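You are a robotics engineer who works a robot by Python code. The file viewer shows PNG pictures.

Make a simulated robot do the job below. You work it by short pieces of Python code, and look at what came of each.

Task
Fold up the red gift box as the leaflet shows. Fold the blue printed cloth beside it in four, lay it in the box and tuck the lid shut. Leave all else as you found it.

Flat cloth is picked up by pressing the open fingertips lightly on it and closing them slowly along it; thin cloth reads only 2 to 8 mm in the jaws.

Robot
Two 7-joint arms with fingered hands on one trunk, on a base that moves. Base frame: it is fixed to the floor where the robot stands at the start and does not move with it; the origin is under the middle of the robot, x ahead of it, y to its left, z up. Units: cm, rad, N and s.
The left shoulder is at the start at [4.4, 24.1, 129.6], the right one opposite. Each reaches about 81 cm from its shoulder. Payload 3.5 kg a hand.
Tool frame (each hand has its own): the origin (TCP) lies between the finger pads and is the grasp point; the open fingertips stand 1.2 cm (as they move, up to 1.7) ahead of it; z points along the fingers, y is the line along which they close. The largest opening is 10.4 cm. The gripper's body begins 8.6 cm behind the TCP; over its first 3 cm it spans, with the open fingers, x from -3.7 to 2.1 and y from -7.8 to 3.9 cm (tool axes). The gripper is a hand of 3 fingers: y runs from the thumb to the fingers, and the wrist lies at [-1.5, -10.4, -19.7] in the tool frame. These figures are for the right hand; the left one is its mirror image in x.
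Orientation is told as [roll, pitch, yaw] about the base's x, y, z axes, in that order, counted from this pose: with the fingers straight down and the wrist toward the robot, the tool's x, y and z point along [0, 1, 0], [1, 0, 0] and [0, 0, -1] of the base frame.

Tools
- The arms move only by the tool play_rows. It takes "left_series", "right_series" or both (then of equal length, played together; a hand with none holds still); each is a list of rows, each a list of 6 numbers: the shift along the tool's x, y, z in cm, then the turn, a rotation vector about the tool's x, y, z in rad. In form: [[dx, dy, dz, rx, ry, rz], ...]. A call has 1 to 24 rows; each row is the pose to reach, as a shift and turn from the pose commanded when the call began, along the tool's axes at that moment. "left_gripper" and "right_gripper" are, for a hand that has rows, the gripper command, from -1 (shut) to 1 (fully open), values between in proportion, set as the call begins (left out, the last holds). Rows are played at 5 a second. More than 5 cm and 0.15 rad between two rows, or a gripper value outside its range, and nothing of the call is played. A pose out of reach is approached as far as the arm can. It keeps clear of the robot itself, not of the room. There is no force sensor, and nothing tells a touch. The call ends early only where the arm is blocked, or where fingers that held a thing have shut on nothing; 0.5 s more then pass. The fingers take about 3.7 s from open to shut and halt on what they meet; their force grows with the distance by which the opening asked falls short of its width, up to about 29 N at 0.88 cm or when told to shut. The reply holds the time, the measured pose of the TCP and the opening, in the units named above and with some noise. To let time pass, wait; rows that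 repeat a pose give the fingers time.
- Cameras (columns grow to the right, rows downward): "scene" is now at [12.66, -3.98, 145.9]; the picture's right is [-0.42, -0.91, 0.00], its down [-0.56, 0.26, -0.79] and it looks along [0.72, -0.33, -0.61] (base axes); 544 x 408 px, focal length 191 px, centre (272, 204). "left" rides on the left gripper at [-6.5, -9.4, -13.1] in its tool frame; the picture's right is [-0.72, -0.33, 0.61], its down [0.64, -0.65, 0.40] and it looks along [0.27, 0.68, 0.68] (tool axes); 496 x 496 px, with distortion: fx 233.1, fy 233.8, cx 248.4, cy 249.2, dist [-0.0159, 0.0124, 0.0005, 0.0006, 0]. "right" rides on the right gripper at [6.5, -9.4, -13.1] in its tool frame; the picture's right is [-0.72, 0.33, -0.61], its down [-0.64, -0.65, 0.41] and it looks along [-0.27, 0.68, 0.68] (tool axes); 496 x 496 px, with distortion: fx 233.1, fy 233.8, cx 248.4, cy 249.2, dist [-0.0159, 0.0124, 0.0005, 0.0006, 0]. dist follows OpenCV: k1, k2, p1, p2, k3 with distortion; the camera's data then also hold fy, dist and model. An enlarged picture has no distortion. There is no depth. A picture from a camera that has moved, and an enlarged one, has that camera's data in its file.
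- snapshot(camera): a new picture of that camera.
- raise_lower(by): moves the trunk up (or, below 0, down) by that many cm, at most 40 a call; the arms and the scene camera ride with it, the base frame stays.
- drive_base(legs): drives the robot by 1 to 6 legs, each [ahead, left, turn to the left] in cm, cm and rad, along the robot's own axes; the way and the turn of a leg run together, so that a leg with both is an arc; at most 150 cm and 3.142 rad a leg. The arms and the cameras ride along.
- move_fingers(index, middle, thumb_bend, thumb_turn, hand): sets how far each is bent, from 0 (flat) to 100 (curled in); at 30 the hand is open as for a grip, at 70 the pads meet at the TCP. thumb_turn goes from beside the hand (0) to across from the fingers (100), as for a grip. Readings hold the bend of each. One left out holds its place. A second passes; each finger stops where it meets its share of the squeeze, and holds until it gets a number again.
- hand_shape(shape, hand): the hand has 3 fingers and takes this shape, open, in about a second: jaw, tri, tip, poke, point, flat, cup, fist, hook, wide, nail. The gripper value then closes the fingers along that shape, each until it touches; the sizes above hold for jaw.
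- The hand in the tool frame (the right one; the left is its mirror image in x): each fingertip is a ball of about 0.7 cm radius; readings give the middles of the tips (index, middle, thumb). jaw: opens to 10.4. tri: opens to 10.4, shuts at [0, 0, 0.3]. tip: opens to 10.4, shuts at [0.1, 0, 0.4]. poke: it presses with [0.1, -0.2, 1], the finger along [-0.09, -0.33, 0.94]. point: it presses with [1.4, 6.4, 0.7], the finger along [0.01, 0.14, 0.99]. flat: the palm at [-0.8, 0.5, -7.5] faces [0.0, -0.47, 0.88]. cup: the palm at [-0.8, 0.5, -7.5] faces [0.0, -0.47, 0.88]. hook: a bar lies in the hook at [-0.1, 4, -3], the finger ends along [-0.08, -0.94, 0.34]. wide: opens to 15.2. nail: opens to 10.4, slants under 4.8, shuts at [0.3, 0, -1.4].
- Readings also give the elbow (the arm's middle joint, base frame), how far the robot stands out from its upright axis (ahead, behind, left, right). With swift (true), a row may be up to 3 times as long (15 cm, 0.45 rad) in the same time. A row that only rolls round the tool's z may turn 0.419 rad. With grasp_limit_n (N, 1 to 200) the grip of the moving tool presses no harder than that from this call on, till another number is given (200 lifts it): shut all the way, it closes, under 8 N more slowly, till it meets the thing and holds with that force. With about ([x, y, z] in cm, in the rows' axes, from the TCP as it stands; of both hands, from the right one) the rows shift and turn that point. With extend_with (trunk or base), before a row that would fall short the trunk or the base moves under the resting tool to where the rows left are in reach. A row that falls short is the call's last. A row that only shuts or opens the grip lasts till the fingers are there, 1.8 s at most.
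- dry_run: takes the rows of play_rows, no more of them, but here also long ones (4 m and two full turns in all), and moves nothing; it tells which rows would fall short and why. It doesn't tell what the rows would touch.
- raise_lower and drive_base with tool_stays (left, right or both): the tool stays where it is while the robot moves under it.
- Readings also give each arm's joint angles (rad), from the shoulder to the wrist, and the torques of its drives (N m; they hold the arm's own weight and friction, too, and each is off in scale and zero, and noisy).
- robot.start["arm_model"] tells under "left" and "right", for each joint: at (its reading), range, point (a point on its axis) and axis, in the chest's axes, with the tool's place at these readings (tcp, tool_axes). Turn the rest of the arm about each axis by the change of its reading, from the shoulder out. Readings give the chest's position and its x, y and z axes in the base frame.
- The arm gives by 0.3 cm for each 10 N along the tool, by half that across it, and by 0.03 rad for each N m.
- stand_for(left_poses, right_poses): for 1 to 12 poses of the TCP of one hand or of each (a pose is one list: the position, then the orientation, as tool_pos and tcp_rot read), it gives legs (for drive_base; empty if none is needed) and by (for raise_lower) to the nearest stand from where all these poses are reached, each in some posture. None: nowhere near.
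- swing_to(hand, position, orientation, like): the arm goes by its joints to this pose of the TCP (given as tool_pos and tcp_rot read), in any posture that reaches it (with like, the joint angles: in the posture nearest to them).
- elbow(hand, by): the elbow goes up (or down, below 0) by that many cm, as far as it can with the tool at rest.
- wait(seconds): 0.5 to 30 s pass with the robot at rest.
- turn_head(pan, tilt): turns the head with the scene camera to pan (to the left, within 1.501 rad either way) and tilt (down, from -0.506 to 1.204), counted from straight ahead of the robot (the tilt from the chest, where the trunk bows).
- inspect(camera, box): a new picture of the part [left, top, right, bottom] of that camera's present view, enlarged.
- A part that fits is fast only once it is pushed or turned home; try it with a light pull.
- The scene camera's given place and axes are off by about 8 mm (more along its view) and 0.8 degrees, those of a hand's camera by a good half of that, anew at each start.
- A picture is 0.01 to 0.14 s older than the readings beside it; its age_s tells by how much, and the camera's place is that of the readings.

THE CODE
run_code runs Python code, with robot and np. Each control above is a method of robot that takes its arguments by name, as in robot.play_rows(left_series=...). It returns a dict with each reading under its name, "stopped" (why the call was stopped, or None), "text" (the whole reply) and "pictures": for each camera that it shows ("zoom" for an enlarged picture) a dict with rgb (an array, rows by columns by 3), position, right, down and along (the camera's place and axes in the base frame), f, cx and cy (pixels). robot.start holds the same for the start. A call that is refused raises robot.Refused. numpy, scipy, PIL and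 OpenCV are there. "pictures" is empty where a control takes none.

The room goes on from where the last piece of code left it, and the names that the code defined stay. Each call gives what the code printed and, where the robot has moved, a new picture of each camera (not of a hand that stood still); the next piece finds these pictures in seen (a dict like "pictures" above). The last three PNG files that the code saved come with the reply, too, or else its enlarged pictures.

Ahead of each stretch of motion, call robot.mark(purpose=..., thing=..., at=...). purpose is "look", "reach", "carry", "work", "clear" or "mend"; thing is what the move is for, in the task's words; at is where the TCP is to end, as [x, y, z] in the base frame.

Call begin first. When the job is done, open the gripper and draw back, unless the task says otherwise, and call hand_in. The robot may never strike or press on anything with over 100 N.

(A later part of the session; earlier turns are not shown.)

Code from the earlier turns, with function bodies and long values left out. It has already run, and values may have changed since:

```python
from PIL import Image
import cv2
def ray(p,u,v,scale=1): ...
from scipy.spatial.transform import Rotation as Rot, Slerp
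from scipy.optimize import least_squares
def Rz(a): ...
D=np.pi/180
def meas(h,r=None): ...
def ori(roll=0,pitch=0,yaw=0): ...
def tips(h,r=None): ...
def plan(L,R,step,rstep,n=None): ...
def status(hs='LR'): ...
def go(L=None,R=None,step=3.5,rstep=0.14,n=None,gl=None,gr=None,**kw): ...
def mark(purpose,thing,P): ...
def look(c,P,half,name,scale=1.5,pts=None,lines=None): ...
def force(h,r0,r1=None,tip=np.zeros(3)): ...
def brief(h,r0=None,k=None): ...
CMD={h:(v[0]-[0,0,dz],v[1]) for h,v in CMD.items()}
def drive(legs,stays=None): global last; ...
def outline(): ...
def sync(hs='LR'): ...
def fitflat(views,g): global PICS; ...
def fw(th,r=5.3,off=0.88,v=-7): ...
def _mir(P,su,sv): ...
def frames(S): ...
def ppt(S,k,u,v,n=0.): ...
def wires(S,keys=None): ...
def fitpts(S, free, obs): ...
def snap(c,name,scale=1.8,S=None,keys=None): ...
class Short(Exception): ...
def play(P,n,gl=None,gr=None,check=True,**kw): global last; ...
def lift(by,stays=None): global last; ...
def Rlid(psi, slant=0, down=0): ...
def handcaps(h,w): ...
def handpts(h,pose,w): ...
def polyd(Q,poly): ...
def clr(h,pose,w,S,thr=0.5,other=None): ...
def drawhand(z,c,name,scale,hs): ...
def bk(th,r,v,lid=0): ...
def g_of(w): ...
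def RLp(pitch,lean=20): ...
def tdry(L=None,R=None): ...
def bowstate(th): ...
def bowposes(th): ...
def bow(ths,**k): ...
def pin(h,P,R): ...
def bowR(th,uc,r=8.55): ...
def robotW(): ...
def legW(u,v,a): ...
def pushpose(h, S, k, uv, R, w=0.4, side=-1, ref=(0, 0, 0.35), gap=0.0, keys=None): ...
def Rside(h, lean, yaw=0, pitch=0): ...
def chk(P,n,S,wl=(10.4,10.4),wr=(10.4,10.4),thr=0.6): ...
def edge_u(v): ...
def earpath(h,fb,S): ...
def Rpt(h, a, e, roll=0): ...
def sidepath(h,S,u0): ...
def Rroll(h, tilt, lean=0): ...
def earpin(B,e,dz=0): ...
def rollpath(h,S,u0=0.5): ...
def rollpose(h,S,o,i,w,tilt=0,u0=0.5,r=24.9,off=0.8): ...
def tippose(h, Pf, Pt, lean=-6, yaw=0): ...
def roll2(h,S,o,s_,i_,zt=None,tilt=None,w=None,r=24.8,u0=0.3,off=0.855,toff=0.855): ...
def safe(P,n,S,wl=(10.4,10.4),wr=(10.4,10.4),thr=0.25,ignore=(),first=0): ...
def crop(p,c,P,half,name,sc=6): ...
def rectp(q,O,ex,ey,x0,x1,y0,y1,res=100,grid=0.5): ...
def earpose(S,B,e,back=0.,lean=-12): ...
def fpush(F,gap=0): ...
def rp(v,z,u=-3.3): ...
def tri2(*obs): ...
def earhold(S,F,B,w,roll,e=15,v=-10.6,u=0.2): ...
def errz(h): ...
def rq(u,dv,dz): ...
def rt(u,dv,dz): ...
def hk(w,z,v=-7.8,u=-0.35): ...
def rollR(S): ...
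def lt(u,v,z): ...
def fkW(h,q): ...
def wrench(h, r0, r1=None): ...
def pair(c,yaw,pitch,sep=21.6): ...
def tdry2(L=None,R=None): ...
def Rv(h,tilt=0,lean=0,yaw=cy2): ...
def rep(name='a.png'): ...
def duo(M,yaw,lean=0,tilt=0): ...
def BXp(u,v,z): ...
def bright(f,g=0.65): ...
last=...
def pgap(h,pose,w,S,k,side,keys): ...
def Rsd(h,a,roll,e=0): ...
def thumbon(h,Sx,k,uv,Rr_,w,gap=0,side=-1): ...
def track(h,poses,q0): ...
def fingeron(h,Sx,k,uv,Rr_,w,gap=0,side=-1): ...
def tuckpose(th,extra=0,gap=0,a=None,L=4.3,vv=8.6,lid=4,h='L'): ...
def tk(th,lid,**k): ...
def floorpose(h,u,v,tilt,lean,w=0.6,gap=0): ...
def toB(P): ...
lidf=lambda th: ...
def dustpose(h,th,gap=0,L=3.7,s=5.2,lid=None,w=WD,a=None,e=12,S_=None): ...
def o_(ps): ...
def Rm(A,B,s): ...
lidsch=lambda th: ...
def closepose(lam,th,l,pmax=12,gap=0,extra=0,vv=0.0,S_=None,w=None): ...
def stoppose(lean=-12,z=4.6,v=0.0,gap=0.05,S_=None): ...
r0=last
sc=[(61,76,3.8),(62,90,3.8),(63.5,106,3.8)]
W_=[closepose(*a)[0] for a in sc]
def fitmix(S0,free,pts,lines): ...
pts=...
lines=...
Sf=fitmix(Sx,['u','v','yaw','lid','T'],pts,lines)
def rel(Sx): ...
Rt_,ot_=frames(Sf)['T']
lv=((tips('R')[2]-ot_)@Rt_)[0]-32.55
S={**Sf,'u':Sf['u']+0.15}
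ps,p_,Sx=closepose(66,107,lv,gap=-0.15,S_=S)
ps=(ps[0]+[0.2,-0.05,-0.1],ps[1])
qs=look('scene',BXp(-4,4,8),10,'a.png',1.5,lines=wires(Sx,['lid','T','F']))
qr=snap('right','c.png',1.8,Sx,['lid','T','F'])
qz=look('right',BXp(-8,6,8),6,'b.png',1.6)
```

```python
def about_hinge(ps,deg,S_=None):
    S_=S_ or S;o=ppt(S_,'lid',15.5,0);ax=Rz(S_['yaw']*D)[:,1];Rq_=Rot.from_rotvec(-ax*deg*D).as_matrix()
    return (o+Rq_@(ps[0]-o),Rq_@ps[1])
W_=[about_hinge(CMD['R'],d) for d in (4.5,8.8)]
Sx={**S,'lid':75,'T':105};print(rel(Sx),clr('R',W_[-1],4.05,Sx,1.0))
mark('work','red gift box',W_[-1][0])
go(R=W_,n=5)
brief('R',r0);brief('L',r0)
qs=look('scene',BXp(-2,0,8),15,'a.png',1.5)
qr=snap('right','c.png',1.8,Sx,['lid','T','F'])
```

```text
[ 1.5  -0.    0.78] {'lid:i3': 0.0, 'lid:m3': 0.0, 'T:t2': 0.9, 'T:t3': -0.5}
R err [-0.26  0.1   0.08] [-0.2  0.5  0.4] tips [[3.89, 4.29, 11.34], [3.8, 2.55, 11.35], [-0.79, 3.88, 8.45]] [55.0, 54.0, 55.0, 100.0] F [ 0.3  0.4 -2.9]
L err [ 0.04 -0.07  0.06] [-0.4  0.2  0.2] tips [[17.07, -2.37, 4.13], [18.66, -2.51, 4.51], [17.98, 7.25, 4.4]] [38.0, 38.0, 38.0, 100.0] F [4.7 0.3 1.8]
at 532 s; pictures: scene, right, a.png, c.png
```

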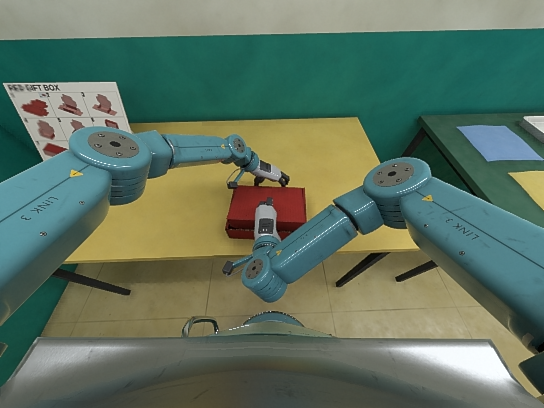

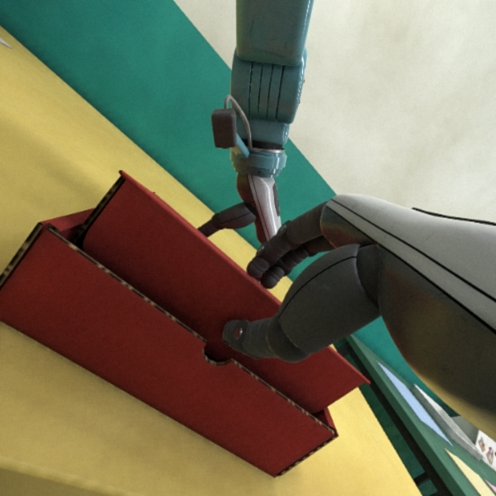

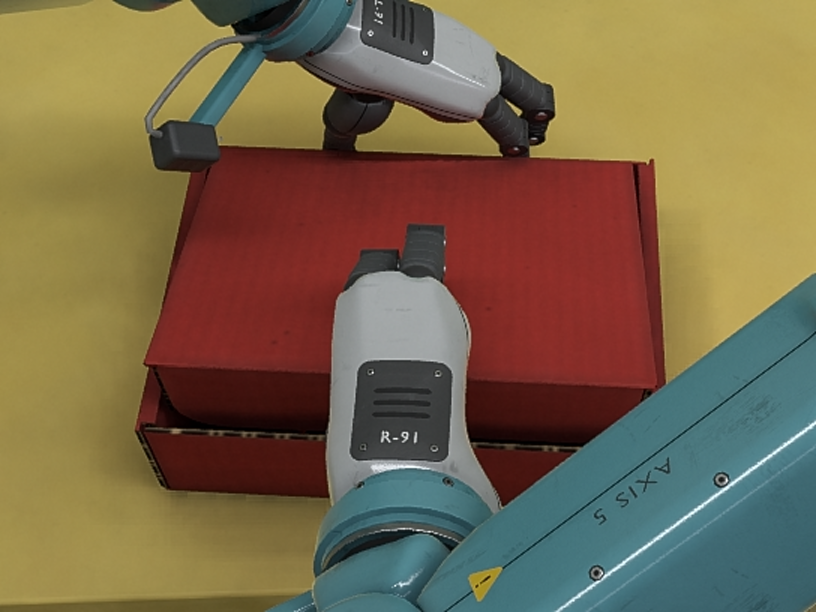

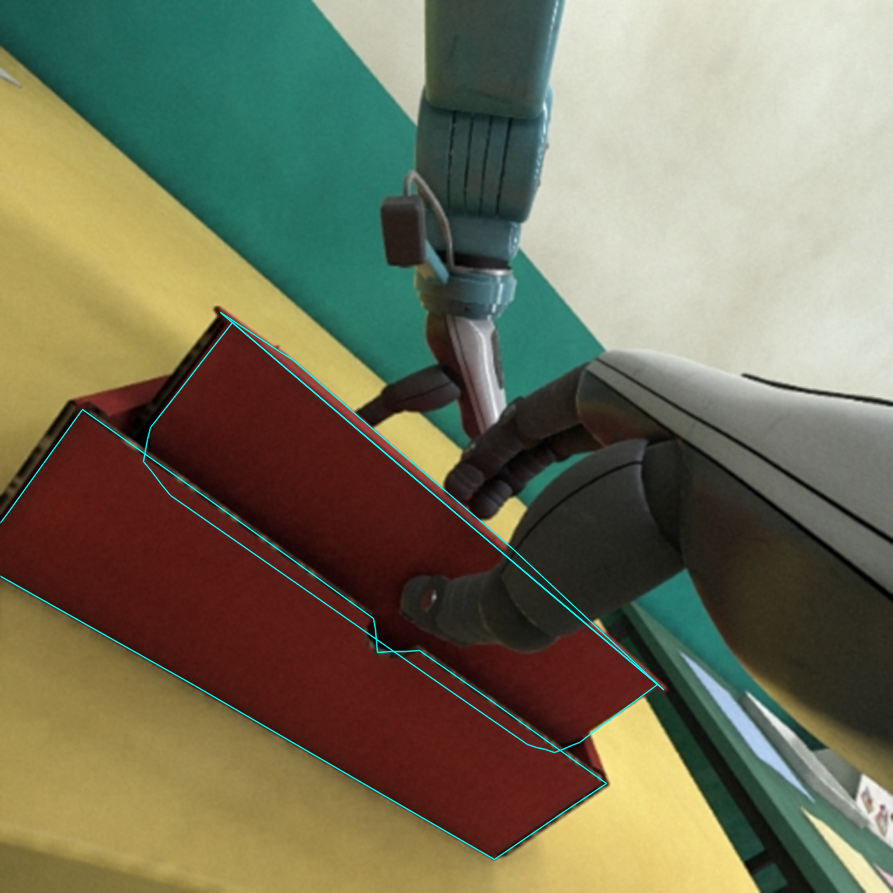

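```python
Rf_,of_=frames({**S,'lid':75})['lid'];print(((tips('R')[:2]-of_)@Rf_).round(2))
def presspose(lam,a,pitch,gap=0): return fingeron('R',{**S,'lid':lam},'lid',(a,-0.2),ori(0,pitch,S['yaw']),4.05,gap)
sq=[(75.5,29.0,-22),(77,29.4,-10),(81,29.9,0),(88.5,30.3,7)]
W_=[presspose(*a) for a in sq]
for a,w_ in zip(sq,W_): print(toB(w_[0]),clr('R',w_,4.05,{**S,'lid':a[0],'T':95},0.9,('L',meas('L'),8.5)))
mark('work','red gift box',W_[-1][0])
go(R=W_,n=10)
brief('R',r0);brief('L',r0);r1=last
Sx={**S,'lid':88.5,'T':88}
qs=look('scene',BXp(-2,0,8),15,'a.png',1.5)
qr=snap('right','c.png',1.8,Sx,['lid','F'])
```

```text
[[28.6   0.74 -0.94]
 [28.56 -1.   -0.96]]
[-6.75  0.05 10.61] {'lid:i3': 0.0, 'lid:m3': -0.0, 'T:t3': 0.3}
[-7.33  0.05 10.94] {'lid:i3': 0.0, 'lid:m3': 0.0}
[-8.05  0.05 10.56] {'lid:i3': 0.0, 'lid:m3': 0.0}
[-8.68  0.05  9.04] {'lid:i3': 0.0, 'lid:m3': -0.0}
R err [-0.03  0.04  0.1 ] [-0.2 -0.1  0. ] tips [[1.53, 4.45, 8.41], [1.12, 2.69, 8.42], [-4.15, 4.17, 9.18]] [54.0, 55.0, 55.0, 100.0] F [ 3.7 -0.9 -3.1]
L err [-0.12 -0.1  -0.07] [-0.4  0.2  0.2] tips [[16.92, -2.54, 4.06], [18.5, -2.54, 4.38], [17.5, 7.49, 4.22]] [37.0, 37.0, 38.0, 98.0] F [0.1 0.3 0.7]
at 535 s; pictures: scene, right, a.png, c.png
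```

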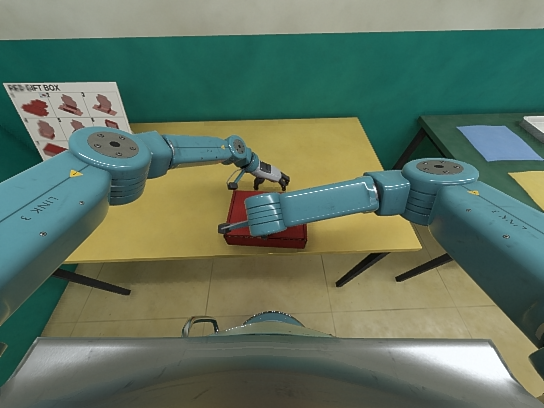

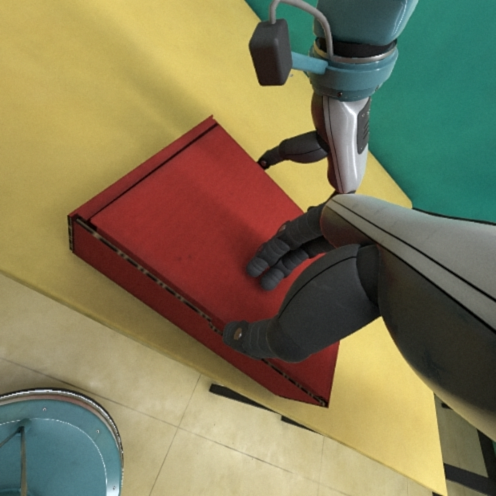

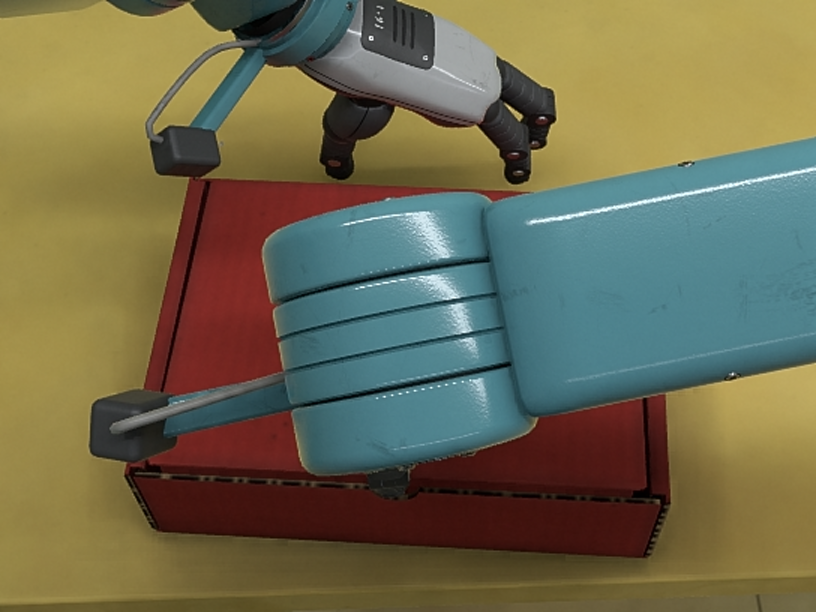

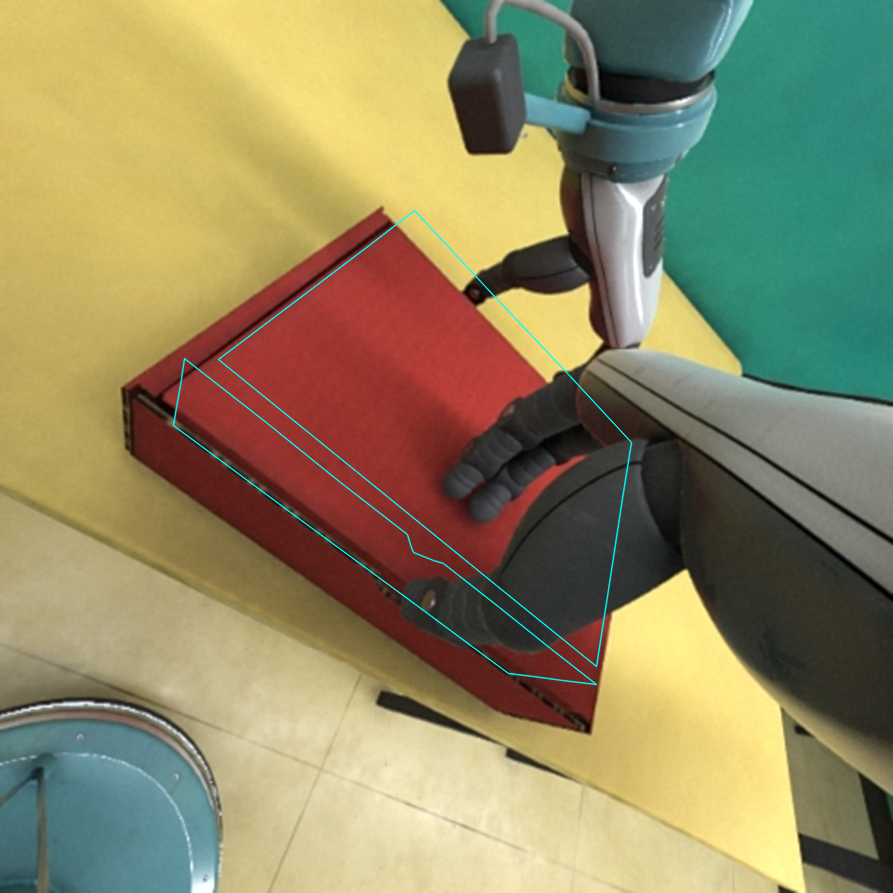

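```python
mark('work','red gift box',CMD['R'][0]-[0,0,0.9])
go(R=[(CMD['R'][0]-[0,0,0.9],CMD['R'][1])],n=3)
brief('R',r1)
qs=look('scene',BXp(-4,0,6),15,'a.png',1.5)
qr=snap('right','c.png',1.8);qz=look('right',BXp(-9,8,7),5,'b.png',1.5);bright('b.png')
```

```text
R err [-0.06  0.05  0.11] [-0.2 -0.2 -0.1] tips [[1.38, 4.43, 7.49], [1.31, 2.71, 7.56], [-4.18, 4.19, 8.29]] [55.0, 55.0, 55.0, 100.0] F [-0.3 -0.9  1.1]
at 536 s; pictures: scene, right, a.png, c.png, b.png
```

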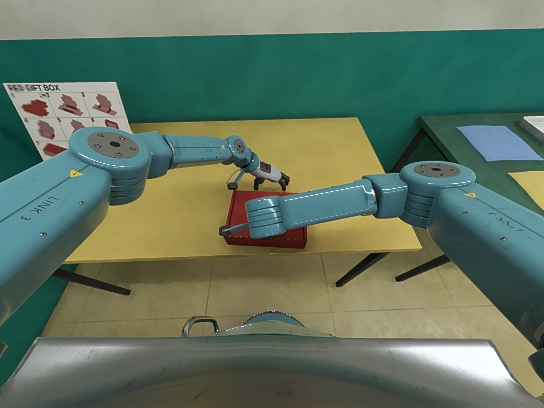

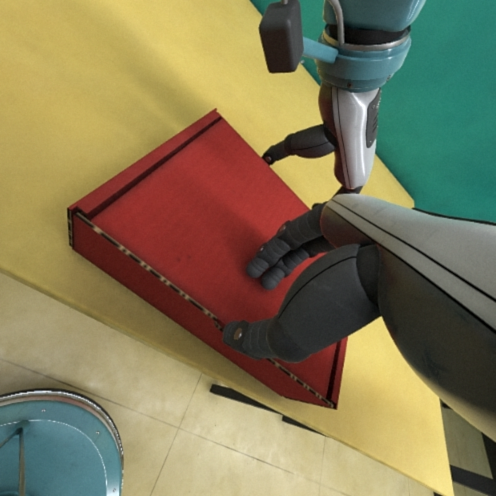

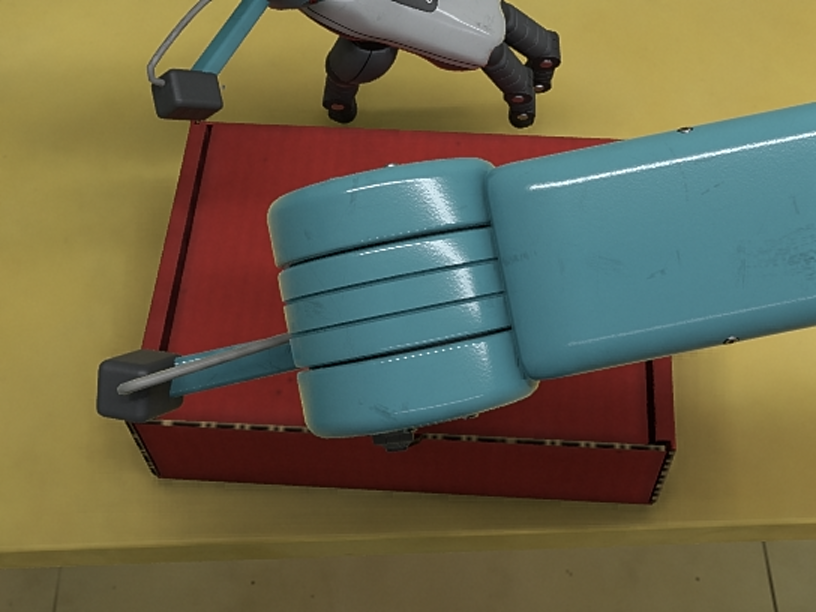

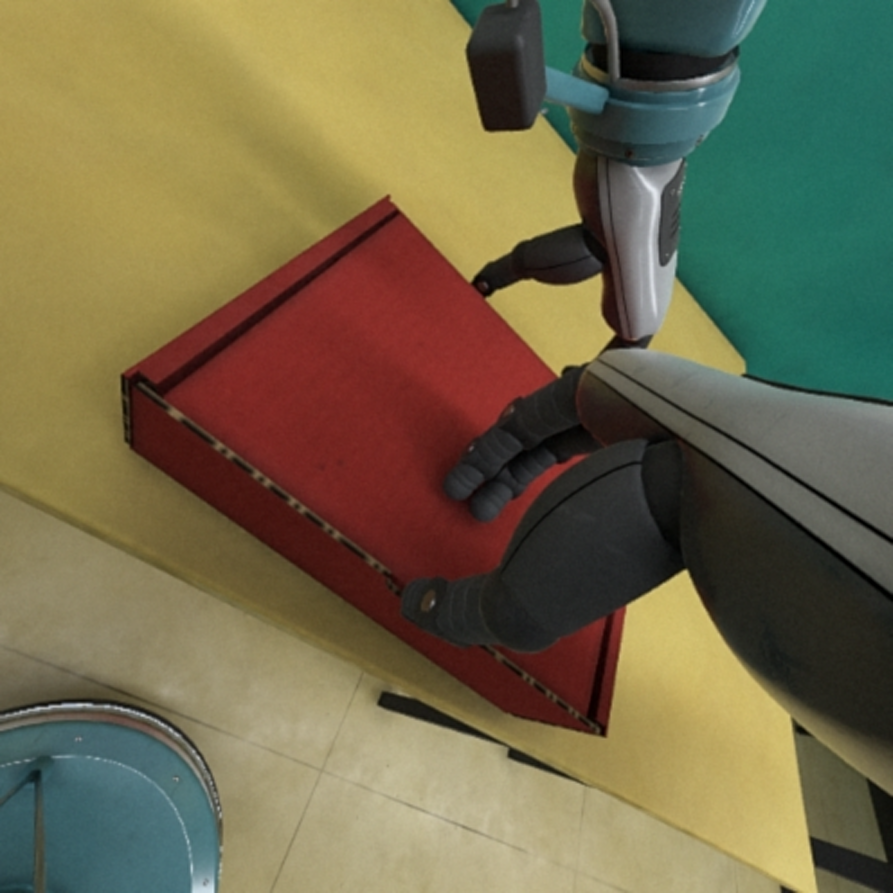

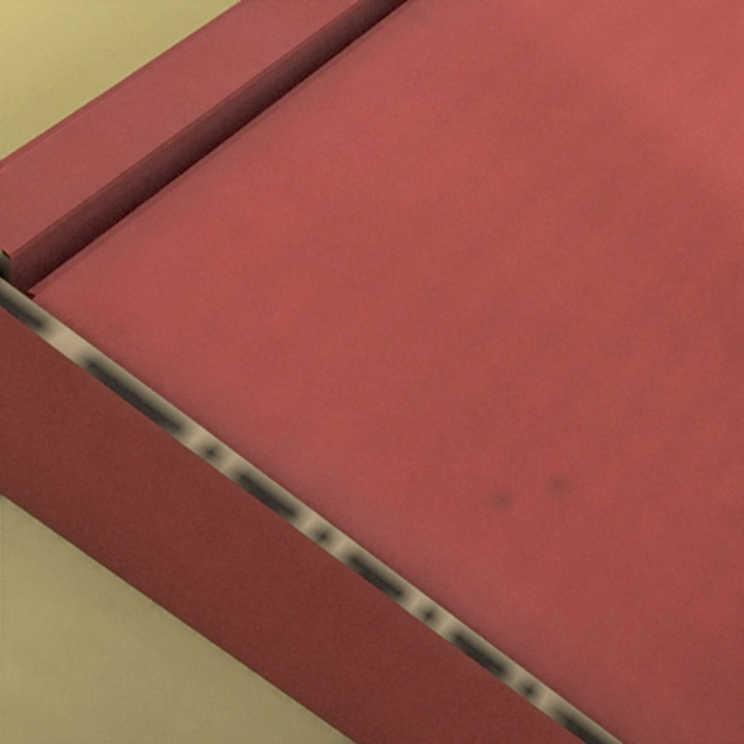

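```python
S={**S,'u':S['u']-2.1,'lid':90,'T':86}
Rl=CMD['L'][1];Rr=CMD['R'][1]
wR=[(CMD['R'][0]+[0,0,5],ori(0,2,-4)),(np.array([-3.0,-16,20]),ori(8,-15,15))]
wL=[(CMD['L'][0]+[0.3,0.5,7.5],Rl),(np.array([8.0,23,19]),ori(-5,-12,-65))]
P,n=plan(wL,wR,3.0,0.13);print(n)
safe(P,n,S,wl=(8.5,10.4),wr=(4,10.4),thr=0.3,first=1)
mark('clear','red gift box',wR[-1][0])
play(P,n,gl=1,gr=1)
status()
qs=look('scene',BXp(0,0,5),15,'a.png',1.8);bright('a.png',0.8)
qr=look('right',BXp(-3,0,6),14,'c.png',1.6);ql=look('left',BXp(-3,3,6),14,'b.png',1.6)
```

```text
11
Traceback (most recent call last):
  File "code299", line 8, in <module>
    play(P,n,gl=1,gr=1)
    ~~~~^^^^^^^^^^^^^^^
Short: 11 rows: right hand would fall short: row 9, 10, 11 (row 9: joint 4 at its end (1 is at the shoulder); short by 2.0 cm and 0.052 rad; the last pose is in reach with the trunk moved by 5.0 cm; with extend_with the robot looks for a place from which the rows are in reach)
left
at 536 s; pictures: scene
```

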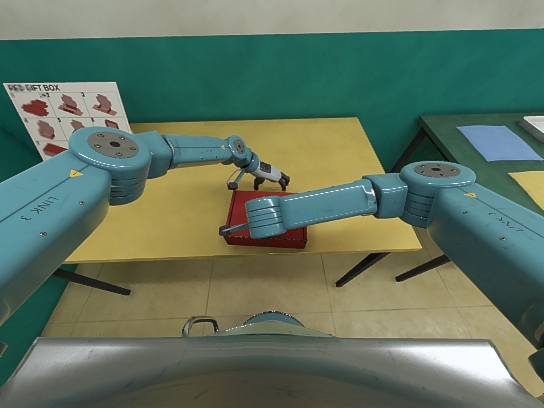

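```python
wR=[(CMD['R'][0]+[0,0,5],ori(0,3,-4)),(np.array([3.0,-19,18]),ori(5,-3,20))]
P,n=plan(wL,wR,3.0,0.13);print(n)
safe(P,n,S,wl=(8.5,10.4),wr=(4,10.4),thr=0.3,first=1)
mark('clear','red gift box',wR[-1][0])
play(P,n,gl=1,gr=1)
status()
qs=look('scene',BXp(0,0,5),15,'a.png',1.8);bright('a.png',0.8)
qr=look('right',BXp(-3,0,6),14,'c.png',1.6);ql=look('left',BXp(-3,3,6),14,'b.png',1.6)
```

```text
11
L p [ 7.86 22.87 18.95] rpy [ -5. -12. -65.] err [-0.14 -0.13 -0.05] [-0.4  0.1  0.2] w 9.72 [31.0, 30.0, 33.0, 97.0] 
   tips [[9.73, 17.33, 19.92], [11.36, 17.98, 19.76], [5.41, 28.0, 17.54]] q [1.92, 1.0, -2.26, 1.74, -0.55, 0.49, 2.0]
R p [  2.9  -18.91  17.98] rpy [ 5. -3. 20.] err [-0.1   0.09 -0.02] [-0.1  0.   0.1] w 10.2 [30.0, 30.0, 32.0, 97.0] 
   tips [[8.08, -16.34, 17.99], [8.81, -17.85, 17.75], [-2.71, -20.96, 17.44]] q [1.52, 1.19, -1.74, 2.24, 0.82, -0.84, 0.99]
at 541 s; pictures: scene, right, left, a.png, c.png, b.png
```

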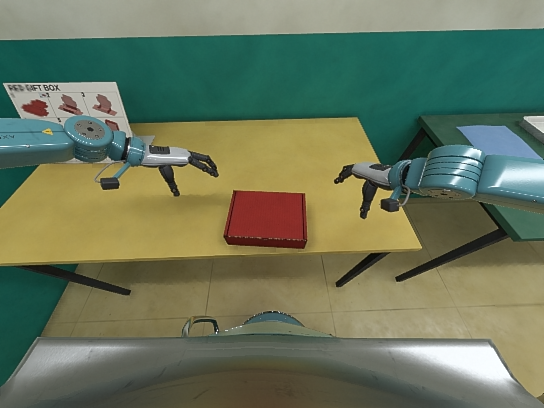

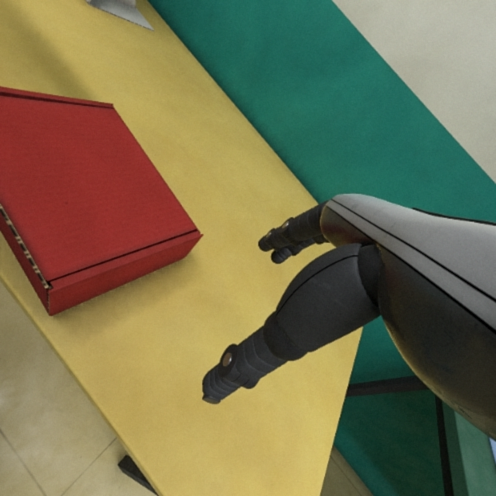

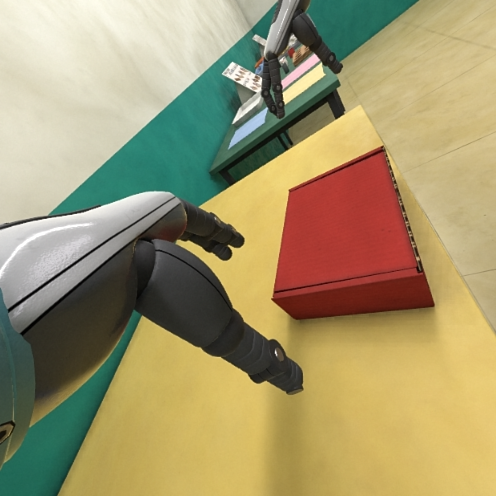

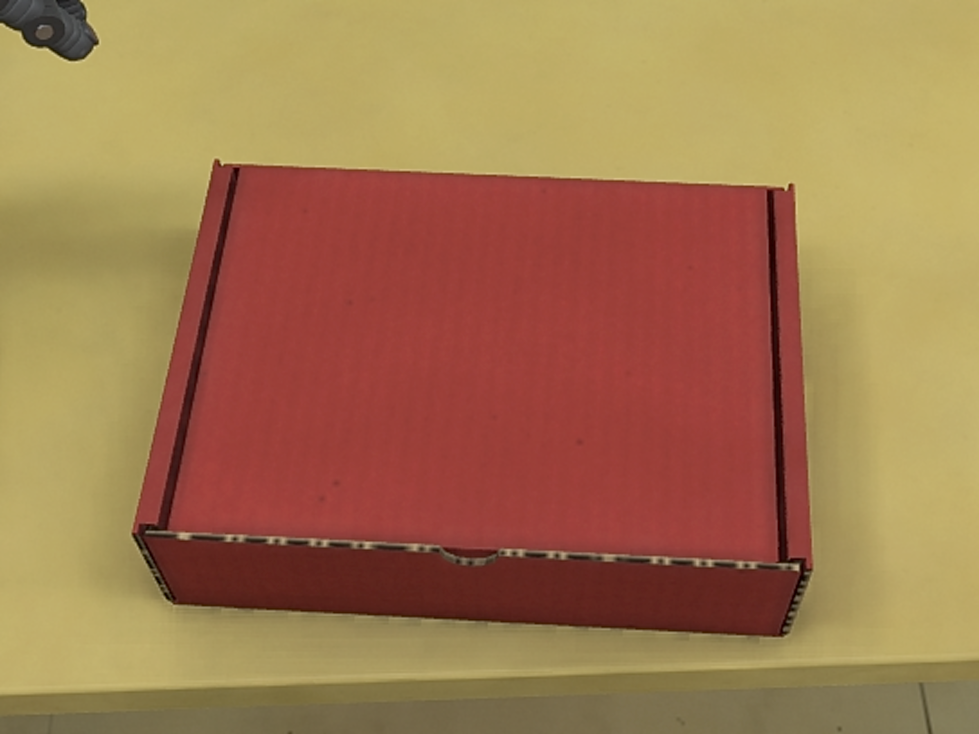

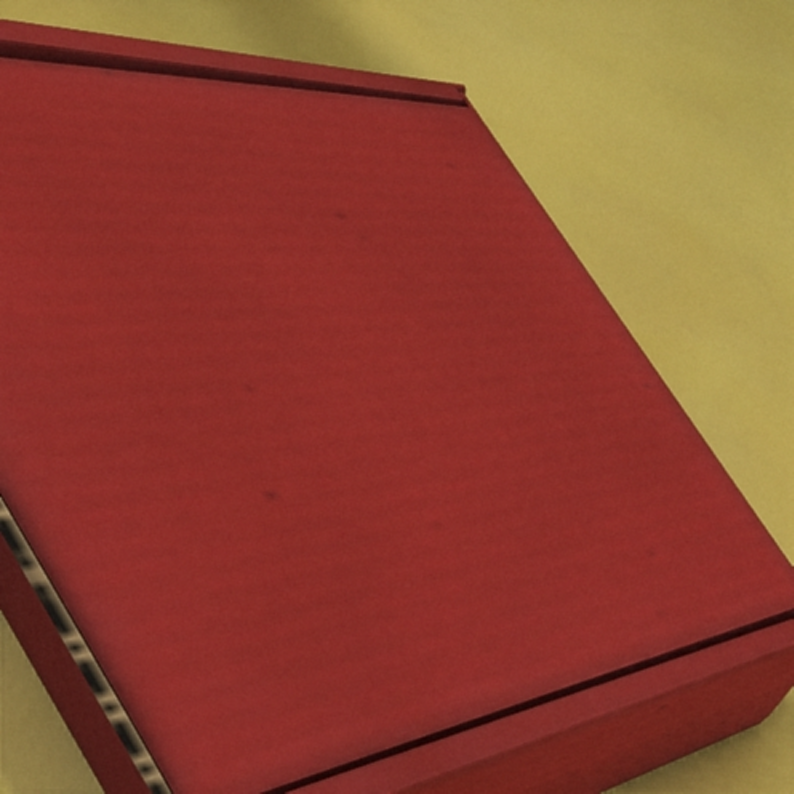

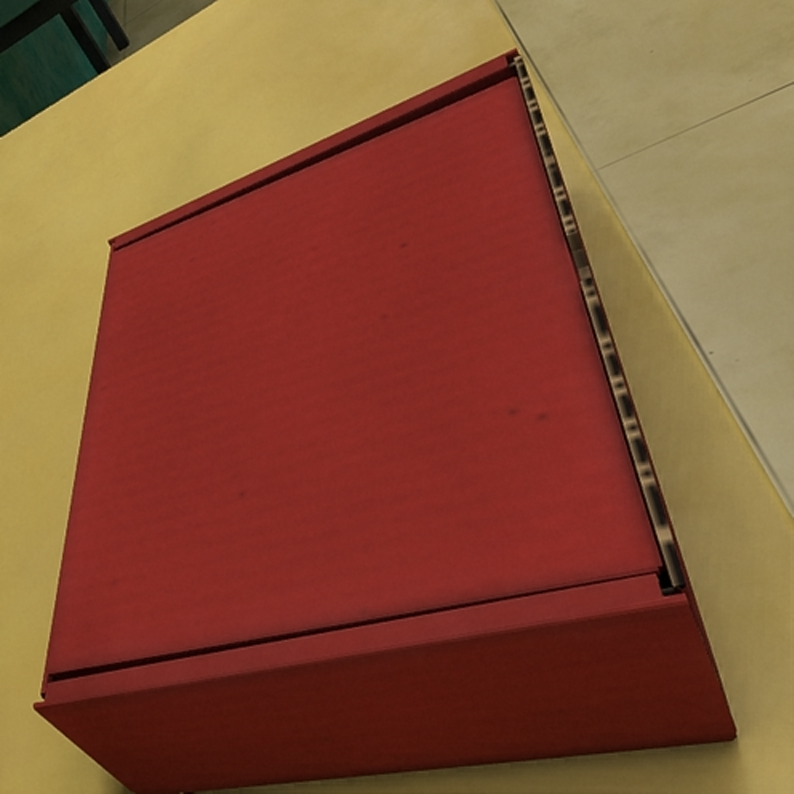

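```python
a0=look('right',BXp(-7,-10,7),4,'b.png',1.2)
last=robot.wait(seconds=8)
a1=look('right',BXp(-7,-10,7),4,'c.png',1.2)
Image.fromarray(np.hstack([a0['rgb'],a1['rgb']])).save('c.png')
print(np.abs(cv2.GaussianBlur(a0['rgb'],(0,0),2).astype(float)-cv2.GaussianBlur(a1['rgb'],(0,0),2)).max())
q=snap('scene','a.png',2.0)
qz=look('scene',[38,72,12],20,'b.png',1.5)
```

```text
11.0
at 553 s; pictures: scene, c.png, a.png, b.png
```

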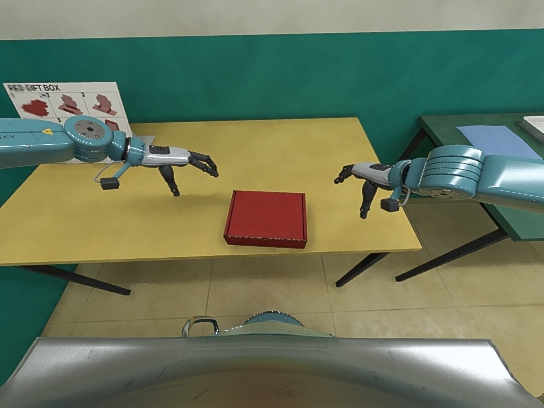

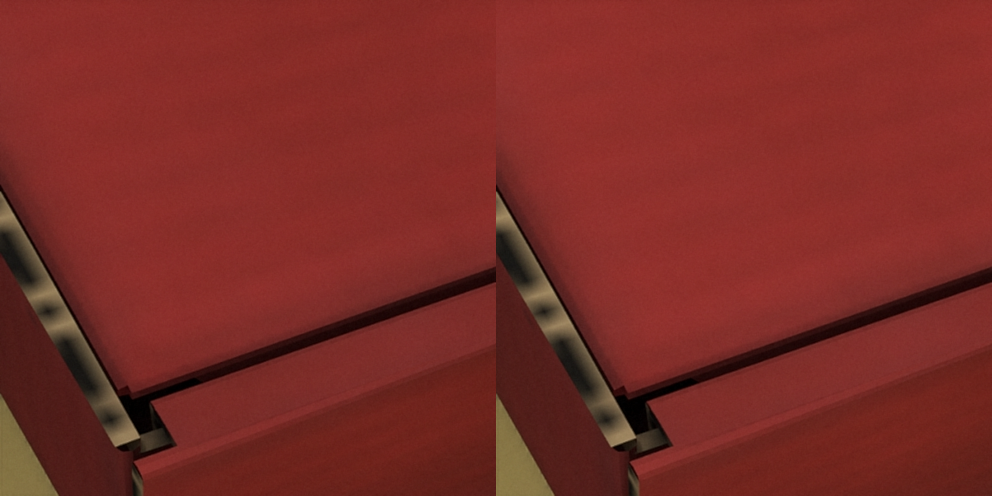

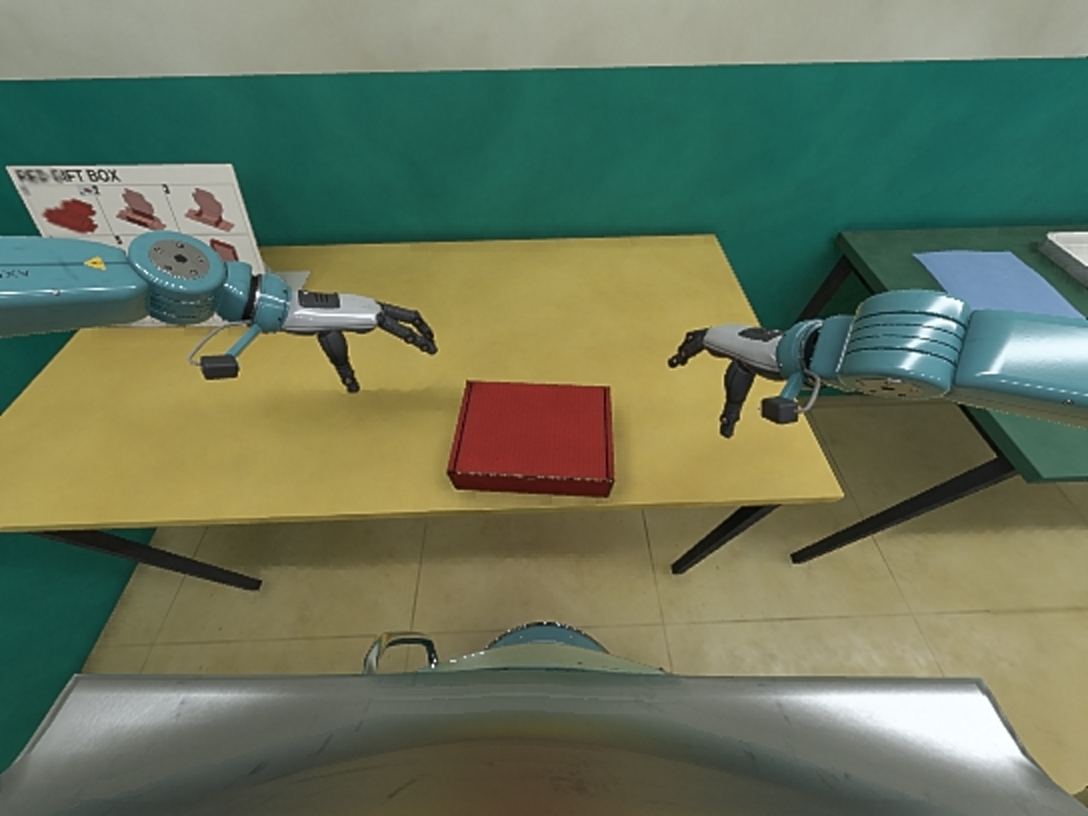

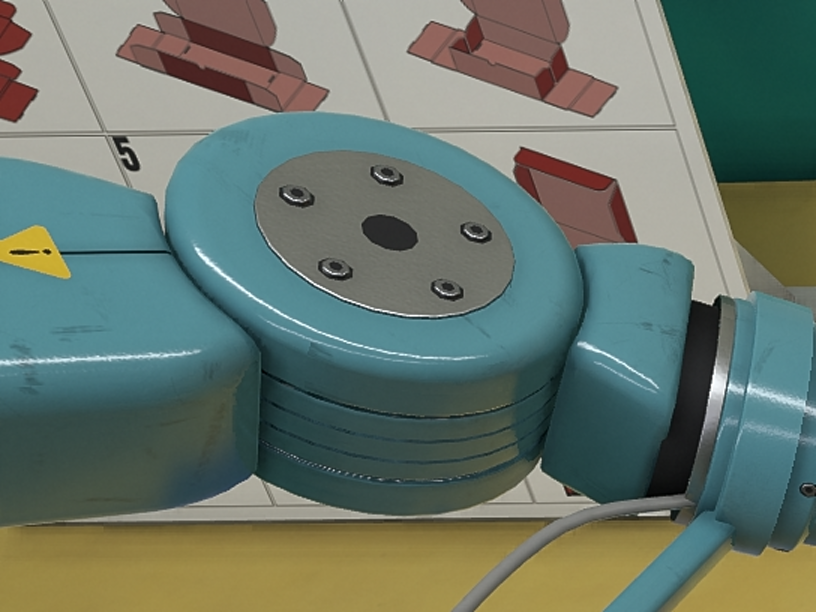

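Request:
hand_in()

```text
Handed in.
```

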